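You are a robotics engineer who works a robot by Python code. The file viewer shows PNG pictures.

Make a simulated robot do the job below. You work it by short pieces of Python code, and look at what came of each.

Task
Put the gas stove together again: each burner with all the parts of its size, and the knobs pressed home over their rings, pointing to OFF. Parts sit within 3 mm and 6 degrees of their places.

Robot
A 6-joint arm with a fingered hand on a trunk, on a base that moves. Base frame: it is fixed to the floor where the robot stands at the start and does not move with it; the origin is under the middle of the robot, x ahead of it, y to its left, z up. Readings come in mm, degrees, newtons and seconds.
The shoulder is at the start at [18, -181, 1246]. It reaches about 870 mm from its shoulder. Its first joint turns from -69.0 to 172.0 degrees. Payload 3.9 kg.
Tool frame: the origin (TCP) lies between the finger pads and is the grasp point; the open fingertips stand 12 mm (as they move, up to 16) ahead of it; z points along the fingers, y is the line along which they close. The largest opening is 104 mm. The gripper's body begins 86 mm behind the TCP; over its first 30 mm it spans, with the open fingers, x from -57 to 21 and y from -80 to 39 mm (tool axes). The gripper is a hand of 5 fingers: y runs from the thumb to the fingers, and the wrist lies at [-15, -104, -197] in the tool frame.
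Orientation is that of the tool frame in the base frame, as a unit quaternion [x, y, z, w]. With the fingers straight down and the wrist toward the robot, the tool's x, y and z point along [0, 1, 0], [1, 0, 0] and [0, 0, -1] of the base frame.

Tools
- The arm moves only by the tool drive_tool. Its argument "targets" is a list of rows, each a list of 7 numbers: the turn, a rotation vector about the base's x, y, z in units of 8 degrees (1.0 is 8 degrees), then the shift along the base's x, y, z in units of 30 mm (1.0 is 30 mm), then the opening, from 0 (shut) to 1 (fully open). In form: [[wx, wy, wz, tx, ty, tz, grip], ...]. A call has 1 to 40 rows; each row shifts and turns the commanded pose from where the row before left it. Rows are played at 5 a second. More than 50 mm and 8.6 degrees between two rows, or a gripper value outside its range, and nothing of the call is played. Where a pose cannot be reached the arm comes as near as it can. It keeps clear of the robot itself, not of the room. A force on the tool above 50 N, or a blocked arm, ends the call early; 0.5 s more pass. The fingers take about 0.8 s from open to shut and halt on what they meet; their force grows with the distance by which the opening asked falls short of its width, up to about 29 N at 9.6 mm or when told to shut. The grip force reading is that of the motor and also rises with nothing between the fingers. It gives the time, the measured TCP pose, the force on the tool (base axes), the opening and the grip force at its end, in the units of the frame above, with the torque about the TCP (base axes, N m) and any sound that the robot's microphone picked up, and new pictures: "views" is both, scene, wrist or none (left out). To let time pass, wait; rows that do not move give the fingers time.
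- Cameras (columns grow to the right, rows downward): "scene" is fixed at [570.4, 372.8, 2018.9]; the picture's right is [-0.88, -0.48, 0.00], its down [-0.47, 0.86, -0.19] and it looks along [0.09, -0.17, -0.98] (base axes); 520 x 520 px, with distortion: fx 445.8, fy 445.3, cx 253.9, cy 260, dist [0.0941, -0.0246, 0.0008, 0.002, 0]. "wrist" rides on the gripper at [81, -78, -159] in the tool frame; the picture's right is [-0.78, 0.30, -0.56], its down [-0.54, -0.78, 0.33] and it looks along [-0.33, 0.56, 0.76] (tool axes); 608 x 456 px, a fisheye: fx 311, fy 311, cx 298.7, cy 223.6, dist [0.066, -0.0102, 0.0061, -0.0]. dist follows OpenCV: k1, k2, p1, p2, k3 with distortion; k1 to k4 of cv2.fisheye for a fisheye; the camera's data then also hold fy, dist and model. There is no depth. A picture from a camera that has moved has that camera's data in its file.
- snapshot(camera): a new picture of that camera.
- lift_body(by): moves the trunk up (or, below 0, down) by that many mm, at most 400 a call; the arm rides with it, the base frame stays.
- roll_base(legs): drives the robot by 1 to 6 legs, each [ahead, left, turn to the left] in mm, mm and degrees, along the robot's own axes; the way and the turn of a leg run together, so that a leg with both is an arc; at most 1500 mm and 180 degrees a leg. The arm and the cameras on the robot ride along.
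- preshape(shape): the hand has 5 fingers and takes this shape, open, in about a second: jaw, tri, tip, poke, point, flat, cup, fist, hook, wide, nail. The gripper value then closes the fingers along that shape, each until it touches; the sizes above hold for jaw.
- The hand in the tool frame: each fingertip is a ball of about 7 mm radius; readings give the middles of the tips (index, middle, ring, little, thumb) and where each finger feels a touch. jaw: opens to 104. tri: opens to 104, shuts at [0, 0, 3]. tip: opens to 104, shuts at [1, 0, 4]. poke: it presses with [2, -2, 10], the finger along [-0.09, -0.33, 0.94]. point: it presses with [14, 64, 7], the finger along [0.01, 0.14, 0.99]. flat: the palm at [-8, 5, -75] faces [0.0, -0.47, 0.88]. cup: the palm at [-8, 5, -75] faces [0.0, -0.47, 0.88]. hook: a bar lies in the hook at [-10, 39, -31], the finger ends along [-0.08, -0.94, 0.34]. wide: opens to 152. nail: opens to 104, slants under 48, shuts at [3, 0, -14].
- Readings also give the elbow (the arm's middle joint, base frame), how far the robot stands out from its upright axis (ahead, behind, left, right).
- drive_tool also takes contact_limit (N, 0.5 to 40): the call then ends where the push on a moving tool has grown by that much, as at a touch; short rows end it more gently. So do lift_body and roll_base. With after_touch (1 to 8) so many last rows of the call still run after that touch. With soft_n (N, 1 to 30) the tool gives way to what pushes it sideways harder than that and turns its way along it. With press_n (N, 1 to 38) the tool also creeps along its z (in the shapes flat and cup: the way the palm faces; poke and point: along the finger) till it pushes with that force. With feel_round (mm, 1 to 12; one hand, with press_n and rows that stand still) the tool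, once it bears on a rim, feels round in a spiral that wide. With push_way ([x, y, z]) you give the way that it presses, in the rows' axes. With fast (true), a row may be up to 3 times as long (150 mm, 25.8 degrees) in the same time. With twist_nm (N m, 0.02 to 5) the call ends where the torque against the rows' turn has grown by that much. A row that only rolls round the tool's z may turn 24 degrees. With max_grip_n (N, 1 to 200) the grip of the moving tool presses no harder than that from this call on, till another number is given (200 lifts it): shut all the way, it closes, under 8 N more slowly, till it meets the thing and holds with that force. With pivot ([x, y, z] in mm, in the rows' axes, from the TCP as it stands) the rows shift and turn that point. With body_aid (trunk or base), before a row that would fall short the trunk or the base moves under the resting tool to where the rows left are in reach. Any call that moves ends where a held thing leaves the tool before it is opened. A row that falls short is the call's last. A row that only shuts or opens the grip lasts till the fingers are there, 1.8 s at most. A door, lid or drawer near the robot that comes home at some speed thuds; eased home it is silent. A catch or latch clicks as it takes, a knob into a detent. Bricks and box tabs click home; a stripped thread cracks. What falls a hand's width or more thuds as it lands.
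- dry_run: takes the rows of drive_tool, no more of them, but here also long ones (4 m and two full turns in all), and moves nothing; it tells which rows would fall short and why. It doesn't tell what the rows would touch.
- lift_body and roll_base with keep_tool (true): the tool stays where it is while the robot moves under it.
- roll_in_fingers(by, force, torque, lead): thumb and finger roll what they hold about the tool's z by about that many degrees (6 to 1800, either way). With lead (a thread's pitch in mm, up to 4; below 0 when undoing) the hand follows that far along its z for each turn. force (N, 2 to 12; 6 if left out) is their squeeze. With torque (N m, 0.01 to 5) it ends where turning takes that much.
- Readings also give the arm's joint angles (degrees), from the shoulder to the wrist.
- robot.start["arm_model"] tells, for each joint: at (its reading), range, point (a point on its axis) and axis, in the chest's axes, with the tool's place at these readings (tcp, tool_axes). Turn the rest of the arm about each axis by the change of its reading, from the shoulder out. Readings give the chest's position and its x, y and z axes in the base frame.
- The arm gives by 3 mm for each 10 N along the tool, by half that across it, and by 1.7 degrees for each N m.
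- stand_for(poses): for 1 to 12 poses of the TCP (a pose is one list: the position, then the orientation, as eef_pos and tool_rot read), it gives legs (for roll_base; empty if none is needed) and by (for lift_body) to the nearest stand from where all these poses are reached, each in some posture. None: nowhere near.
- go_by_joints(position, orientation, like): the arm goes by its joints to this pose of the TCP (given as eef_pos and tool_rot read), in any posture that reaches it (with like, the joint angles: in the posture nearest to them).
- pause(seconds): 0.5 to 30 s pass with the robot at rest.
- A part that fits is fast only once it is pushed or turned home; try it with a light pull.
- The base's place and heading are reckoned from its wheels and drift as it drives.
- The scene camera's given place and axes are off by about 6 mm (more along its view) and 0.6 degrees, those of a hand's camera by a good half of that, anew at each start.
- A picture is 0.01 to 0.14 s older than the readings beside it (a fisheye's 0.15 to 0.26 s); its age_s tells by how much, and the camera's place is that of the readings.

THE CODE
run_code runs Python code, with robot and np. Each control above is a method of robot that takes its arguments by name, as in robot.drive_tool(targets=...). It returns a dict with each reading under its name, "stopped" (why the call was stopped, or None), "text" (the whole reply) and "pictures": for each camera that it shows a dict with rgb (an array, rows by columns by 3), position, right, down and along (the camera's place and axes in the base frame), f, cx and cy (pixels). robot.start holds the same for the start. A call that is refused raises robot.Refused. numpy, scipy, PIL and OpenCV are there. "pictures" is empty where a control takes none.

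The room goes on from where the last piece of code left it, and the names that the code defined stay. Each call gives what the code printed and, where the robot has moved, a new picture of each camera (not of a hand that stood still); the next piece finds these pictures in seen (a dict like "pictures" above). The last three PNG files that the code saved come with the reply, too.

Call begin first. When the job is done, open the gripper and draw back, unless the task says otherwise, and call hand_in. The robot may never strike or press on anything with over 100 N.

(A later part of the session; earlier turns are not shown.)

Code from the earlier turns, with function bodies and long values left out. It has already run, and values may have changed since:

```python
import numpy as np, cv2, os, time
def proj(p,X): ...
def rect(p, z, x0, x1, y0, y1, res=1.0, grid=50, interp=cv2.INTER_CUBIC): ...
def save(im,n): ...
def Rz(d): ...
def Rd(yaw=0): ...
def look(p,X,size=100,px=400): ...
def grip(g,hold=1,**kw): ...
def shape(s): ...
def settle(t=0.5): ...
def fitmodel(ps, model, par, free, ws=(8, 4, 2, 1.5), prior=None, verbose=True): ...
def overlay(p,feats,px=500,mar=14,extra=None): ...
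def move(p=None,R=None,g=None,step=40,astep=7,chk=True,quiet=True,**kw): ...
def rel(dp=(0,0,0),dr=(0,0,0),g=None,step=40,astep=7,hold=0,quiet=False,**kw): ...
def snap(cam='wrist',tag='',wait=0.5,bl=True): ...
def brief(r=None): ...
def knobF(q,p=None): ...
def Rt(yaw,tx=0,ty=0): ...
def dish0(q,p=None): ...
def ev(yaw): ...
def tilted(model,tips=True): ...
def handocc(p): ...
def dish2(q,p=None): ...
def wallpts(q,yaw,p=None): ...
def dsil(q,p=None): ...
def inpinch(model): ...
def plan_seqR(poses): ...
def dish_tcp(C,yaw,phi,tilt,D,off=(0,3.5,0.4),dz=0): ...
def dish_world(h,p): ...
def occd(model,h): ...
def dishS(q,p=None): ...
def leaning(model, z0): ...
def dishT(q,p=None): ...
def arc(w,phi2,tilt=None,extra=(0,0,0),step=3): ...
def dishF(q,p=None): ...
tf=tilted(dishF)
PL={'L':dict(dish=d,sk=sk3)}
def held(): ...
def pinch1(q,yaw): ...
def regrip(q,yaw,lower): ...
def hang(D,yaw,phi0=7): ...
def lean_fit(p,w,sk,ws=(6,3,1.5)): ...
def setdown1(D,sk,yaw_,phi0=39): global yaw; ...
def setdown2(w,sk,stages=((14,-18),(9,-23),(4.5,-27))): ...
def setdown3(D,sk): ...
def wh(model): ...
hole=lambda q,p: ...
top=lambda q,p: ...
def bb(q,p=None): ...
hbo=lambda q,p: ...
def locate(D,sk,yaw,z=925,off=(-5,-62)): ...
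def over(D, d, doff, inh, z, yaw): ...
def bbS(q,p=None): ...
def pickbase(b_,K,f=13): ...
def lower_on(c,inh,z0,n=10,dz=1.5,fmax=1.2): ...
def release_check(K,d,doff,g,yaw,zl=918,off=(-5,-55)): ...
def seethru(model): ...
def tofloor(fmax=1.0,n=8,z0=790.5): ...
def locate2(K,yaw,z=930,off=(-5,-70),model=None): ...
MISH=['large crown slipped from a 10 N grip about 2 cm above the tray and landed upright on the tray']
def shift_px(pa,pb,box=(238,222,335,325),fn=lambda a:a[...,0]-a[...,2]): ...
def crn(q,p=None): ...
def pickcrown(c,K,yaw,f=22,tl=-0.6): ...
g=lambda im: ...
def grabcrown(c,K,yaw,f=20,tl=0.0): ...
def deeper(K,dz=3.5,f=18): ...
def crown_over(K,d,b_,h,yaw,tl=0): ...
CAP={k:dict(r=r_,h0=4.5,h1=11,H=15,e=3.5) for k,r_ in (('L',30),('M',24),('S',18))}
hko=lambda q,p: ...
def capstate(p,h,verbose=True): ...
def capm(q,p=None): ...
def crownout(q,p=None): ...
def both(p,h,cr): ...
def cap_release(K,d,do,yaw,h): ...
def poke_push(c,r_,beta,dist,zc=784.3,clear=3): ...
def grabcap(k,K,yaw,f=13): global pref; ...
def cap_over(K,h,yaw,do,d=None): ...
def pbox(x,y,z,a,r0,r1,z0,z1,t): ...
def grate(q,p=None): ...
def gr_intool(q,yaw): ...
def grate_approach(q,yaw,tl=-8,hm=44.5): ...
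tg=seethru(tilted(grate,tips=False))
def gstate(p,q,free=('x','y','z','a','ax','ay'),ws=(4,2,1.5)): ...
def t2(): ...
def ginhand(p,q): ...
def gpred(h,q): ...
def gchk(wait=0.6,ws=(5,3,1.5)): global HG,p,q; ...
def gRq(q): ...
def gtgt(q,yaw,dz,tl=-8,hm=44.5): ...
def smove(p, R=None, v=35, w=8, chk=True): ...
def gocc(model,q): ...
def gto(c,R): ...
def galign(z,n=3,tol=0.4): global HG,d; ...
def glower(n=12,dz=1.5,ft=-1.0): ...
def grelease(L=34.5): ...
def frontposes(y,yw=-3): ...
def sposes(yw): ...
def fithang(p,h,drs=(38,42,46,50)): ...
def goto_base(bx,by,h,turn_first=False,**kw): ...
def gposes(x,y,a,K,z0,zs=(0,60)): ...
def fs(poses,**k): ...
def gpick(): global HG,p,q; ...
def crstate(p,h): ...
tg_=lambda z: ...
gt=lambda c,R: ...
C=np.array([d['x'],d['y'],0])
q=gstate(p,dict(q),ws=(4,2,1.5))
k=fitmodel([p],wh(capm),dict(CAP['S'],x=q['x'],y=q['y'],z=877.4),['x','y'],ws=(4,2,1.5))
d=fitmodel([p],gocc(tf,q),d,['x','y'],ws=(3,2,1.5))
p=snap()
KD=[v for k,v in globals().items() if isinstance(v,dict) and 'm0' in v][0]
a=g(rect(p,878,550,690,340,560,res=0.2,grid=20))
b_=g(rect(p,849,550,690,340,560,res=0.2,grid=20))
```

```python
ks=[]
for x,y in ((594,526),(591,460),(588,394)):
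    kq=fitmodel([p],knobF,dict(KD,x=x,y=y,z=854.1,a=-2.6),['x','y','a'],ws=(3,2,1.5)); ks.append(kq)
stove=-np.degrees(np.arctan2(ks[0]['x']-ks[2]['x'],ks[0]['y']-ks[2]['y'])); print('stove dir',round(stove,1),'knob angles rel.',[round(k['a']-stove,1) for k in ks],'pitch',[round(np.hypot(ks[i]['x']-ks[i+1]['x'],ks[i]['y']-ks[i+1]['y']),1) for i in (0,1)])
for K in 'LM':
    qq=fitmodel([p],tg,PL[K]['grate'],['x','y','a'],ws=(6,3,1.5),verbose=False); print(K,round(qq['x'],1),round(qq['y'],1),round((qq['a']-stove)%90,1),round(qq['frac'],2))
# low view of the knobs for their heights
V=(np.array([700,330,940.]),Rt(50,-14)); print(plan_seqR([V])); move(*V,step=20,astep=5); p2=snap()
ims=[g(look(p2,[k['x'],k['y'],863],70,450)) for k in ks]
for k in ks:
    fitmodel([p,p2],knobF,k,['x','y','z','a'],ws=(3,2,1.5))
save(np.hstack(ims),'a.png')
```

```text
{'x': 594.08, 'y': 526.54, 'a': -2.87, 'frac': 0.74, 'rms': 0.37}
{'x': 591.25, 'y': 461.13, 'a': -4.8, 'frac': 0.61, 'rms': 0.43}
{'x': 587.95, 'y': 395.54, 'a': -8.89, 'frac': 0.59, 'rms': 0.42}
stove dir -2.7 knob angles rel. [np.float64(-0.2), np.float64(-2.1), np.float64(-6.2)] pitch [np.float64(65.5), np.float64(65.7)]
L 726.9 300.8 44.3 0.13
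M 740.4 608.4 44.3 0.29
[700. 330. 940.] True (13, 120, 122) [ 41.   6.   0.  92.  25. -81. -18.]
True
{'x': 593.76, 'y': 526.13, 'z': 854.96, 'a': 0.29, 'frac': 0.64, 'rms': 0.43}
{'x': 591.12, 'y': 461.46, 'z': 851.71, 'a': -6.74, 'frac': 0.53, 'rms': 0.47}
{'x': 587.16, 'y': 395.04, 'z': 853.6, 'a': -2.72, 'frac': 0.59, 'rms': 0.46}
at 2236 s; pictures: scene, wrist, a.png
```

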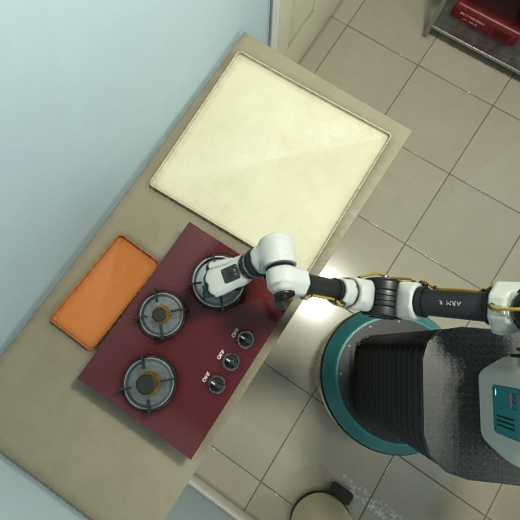

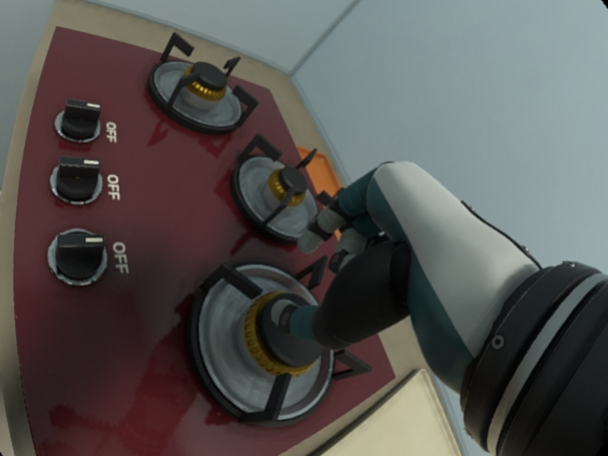

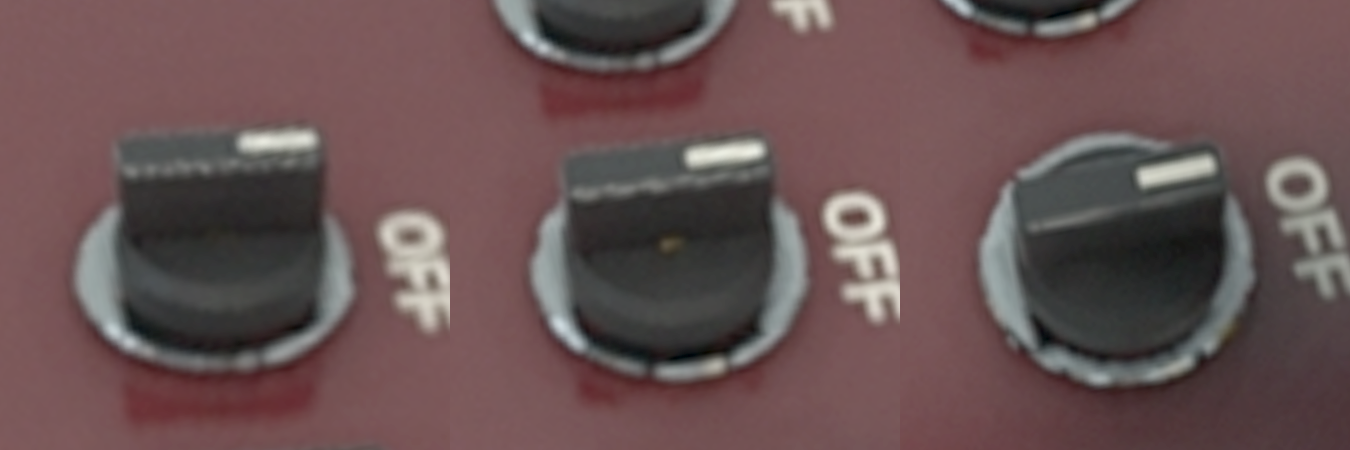

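```python
def plane(p,z,x0,y0,half=22,res=0.1):
    gx=np.arange(-half,half,res); X,Y=np.meshgrid(x0+gx,y0+gx,indexing='ij')
    uv=proj(p,np.c_[X.ravel(),Y.ravel(),np.full(X.size,z)]).reshape(*X.shape,2).astype(np.float32)
    return cv2.remap(np.ascontiguousarray(p['rgb']).astype(np.float32),uv[...,0],uv[...,1],cv2.INTER_CUBIC),X,Y
ims=[]
for pp in (p,p2):
    row=[]
    for k in ks:
        im,X,Y=plane(pp,878,k['x'],k['y']); L=im.mean(2)
        m=(X-k['x']>0)&(X-k['x']<16.5)&(np.abs(Y-k['y'])<4.2); lo=np.percentile(L[m],20); hi=L[m].max()
        W=np.clip((L-lo)/(hi-lo)-0.4,0,None)*m; cx,cy=(W*X).sum()/W.sum(),(W*Y).sum()/W.sum()
        a=0.5*np.degrees(np.arctan2(2*(W*(X-cx)*(Y-cy)).sum(),(W*((X-cx)**2-(Y-cy)**2)).sum()))
        print('mark centre',round(cx,1),round(cy,1),'angle to stove',round(a-stove,1))
        v=g(np.clip(im,0,255).astype(np.uint8))[::-1,::-1].copy()
        c=np.array([(22-(cy-k['y']))/0.1,(22-(cx-k['x']))/0.1]); dv=np.array([-np.sin(np.radians(stove)),-np.cos(np.radians(stove))])
        for o in (-45,45): cv2.line(v,tuple((c+[o,0]-300*dv).astype(int)),tuple((c+[o,0]+120*dv).astype(int)),(0,255,0),1,cv2.LINE_AA)
        row.append(v)
    ims.append(np.hstack(row))
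save(np.vstack(ims),'a.png')
```

```text
mark centre 602.7 526.1 angle to stove -1.2
mark centre 599.7 460.3 angle to stove 0.6
mark centre 596.3 394.2 angle to stove 0.6
mark centre 602.2 527.7 angle to stove -0.6
mark centre 598.9 461.3 angle to stove 0.3
mark centre 595.3 394.8 angle to stove 0.2
at 2236 s; pictures: a.png
```

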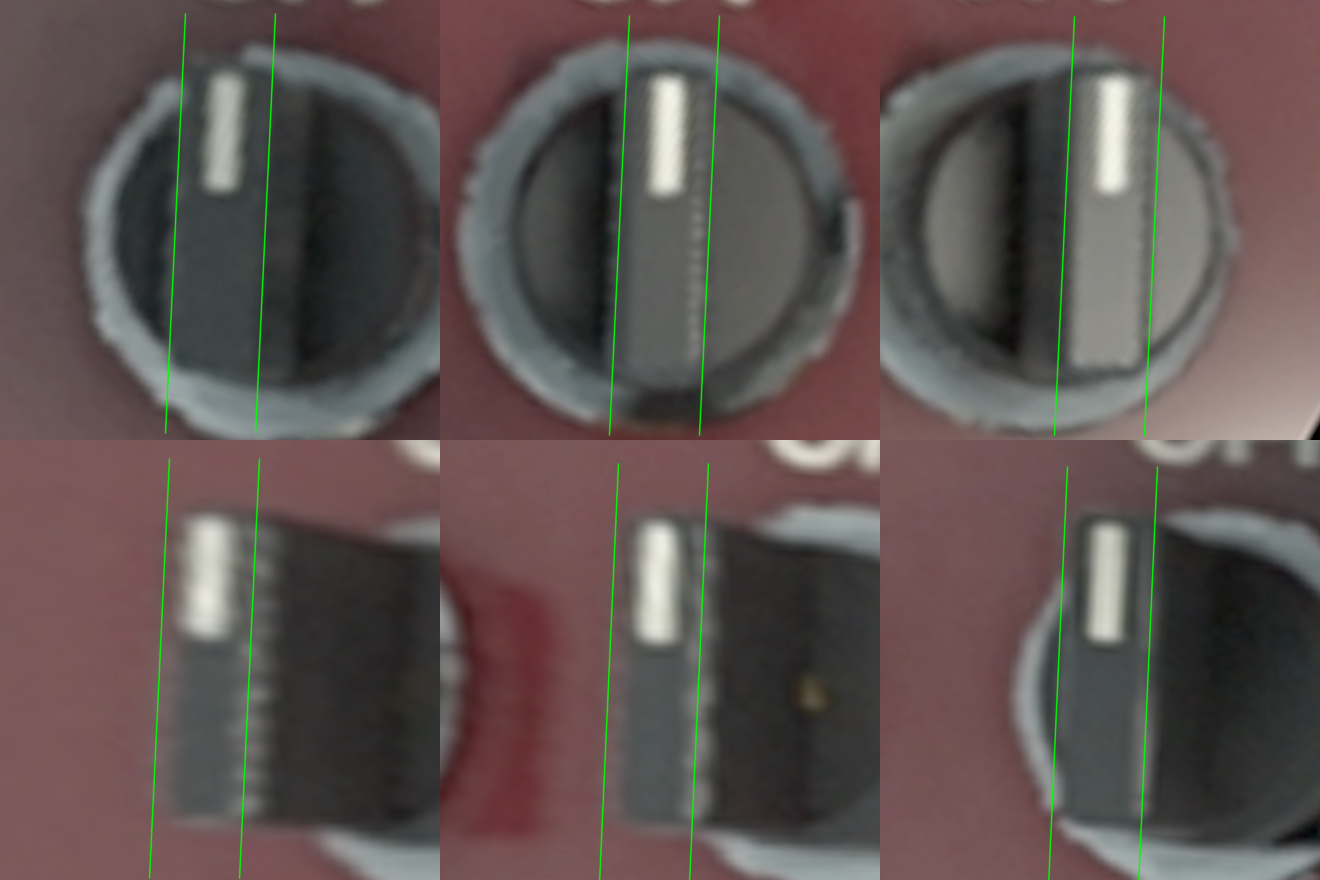

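```python
move([700,310,985],Rt(45,-10),step=20,astep=5); move([640,60,1010],Rd(15),step=25,astep=5)
shape('jaw'); grip(1.0,hold=2,max_grip_n=200); settle(2.0); brief()
s=snap('scene',wait=0); p=snap(wait=0.5)
s0=robot.start['pictures']['scene']['rgb']
save(np.hstack([cv2.resize(g(s0),(780,780),interpolation=cv2.INTER_CUBIC),cv2.resize(g(s['rgb']),(780,780),interpolation=cv2.INTER_CUBIC)]),'a.png')
save(g(look(s,[725,455,860],620,900)),'b.png'); print(MISH)
```

```text
t 2240.6 p [640.5, 59.9, 1008.5] e [-0.1  0.1 15. ] F [0.2, 0.0, 0.8] gap 93.7 gf 0.1  
t 2241.9 p [639.7, 59.5, 1009.0] e [-0.1  0.1 15. ] F [0.4, -0.4, -0.4] gap 96.1 gf 0.1  {'mean force': [0.18, -0.02, -0.03]}
t 2244.1 p [639.7, 59.5, 1009.0] e [-0.1  0.1 15. ] F [0.6, -0.3, 0.2] gap 96.1 gf 0.1  {'mean force': [0.01, 0.07, -0.22]}
['large crown slipped from a 10 N grip about 2 cm above the tray and landed upright on the tray', 'medium crown slipped out while being carried, fell ~14 cm onto the tray (thud)', 'medium crown crept in the grip on the second carry and landed askew on its base; nudged into place', 'grate M slipped from pinch at end of base turn, fell ~6 cm onto the stove top between left knob and burner M', 'middle finger back touched tray back rim lightly again at base S']
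at 2245 s; pictures: scene, wrist, a.png, b.png
```

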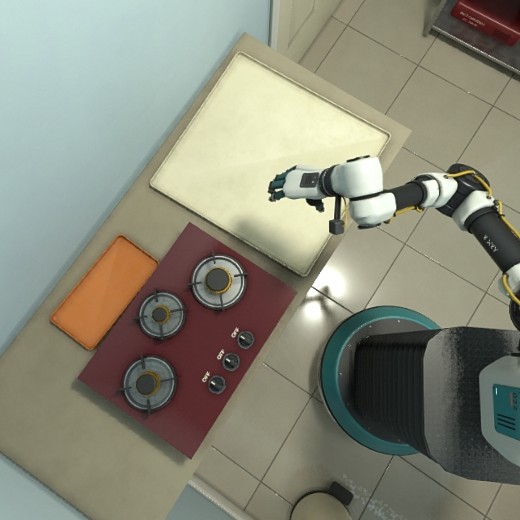

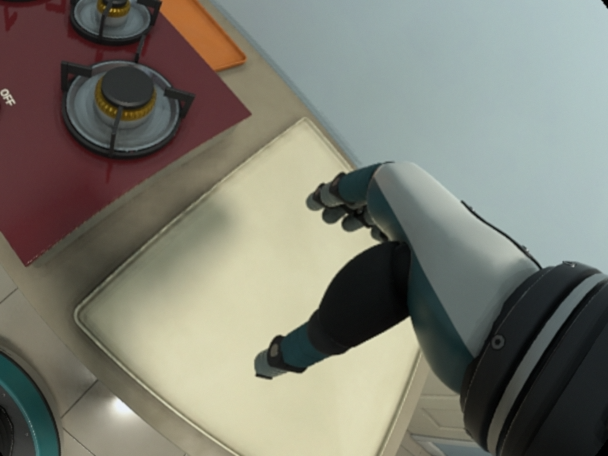

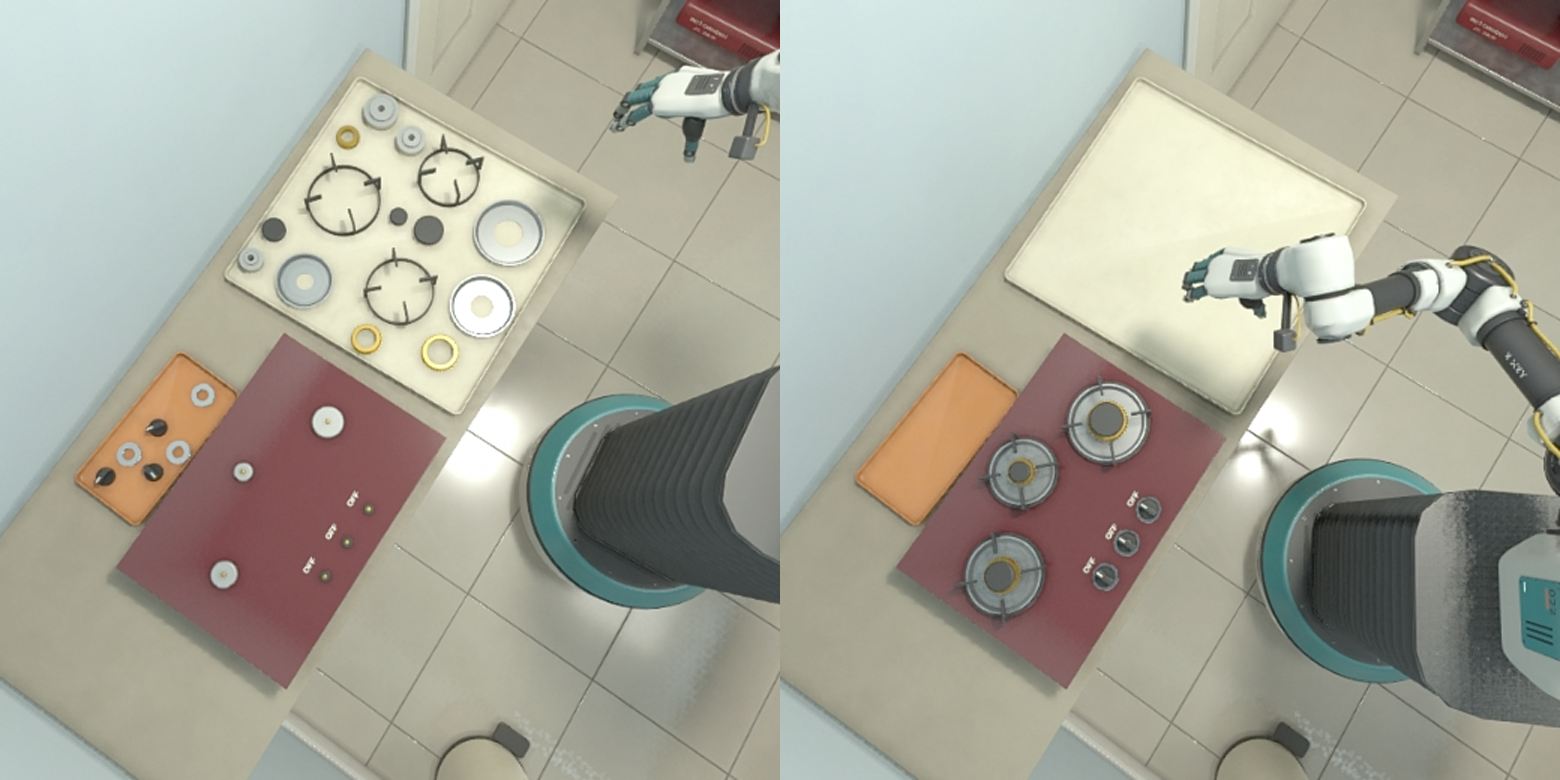

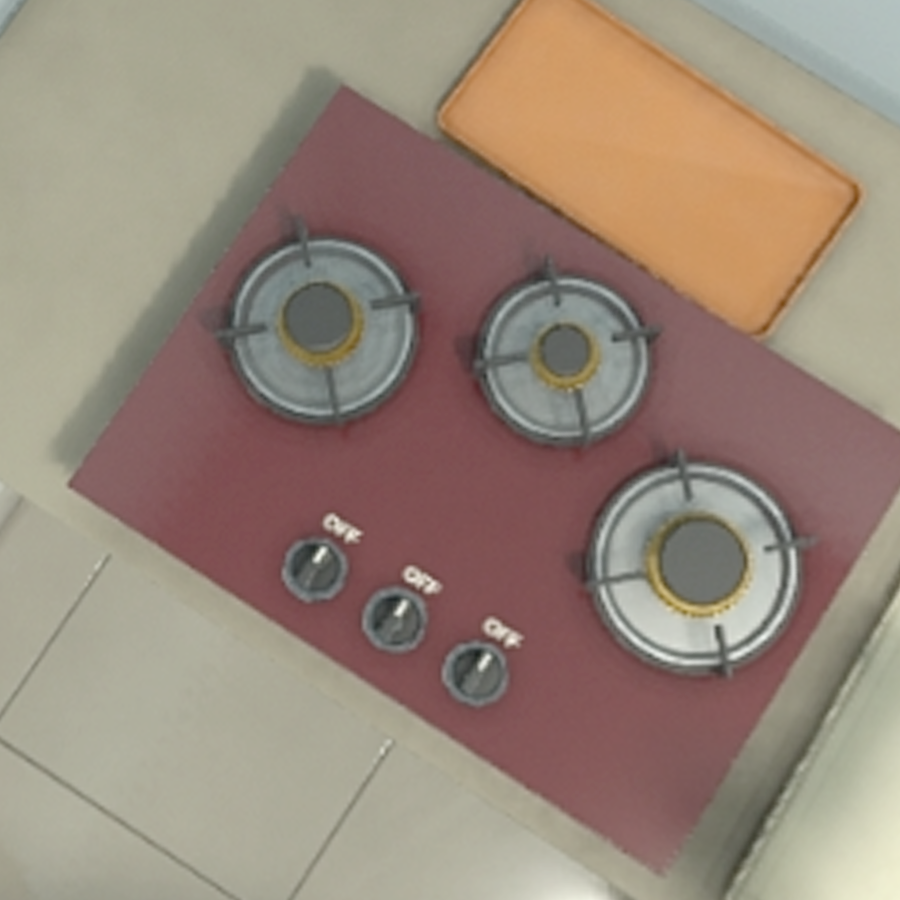

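Request:
hand_in()

```text
Handed in.
```

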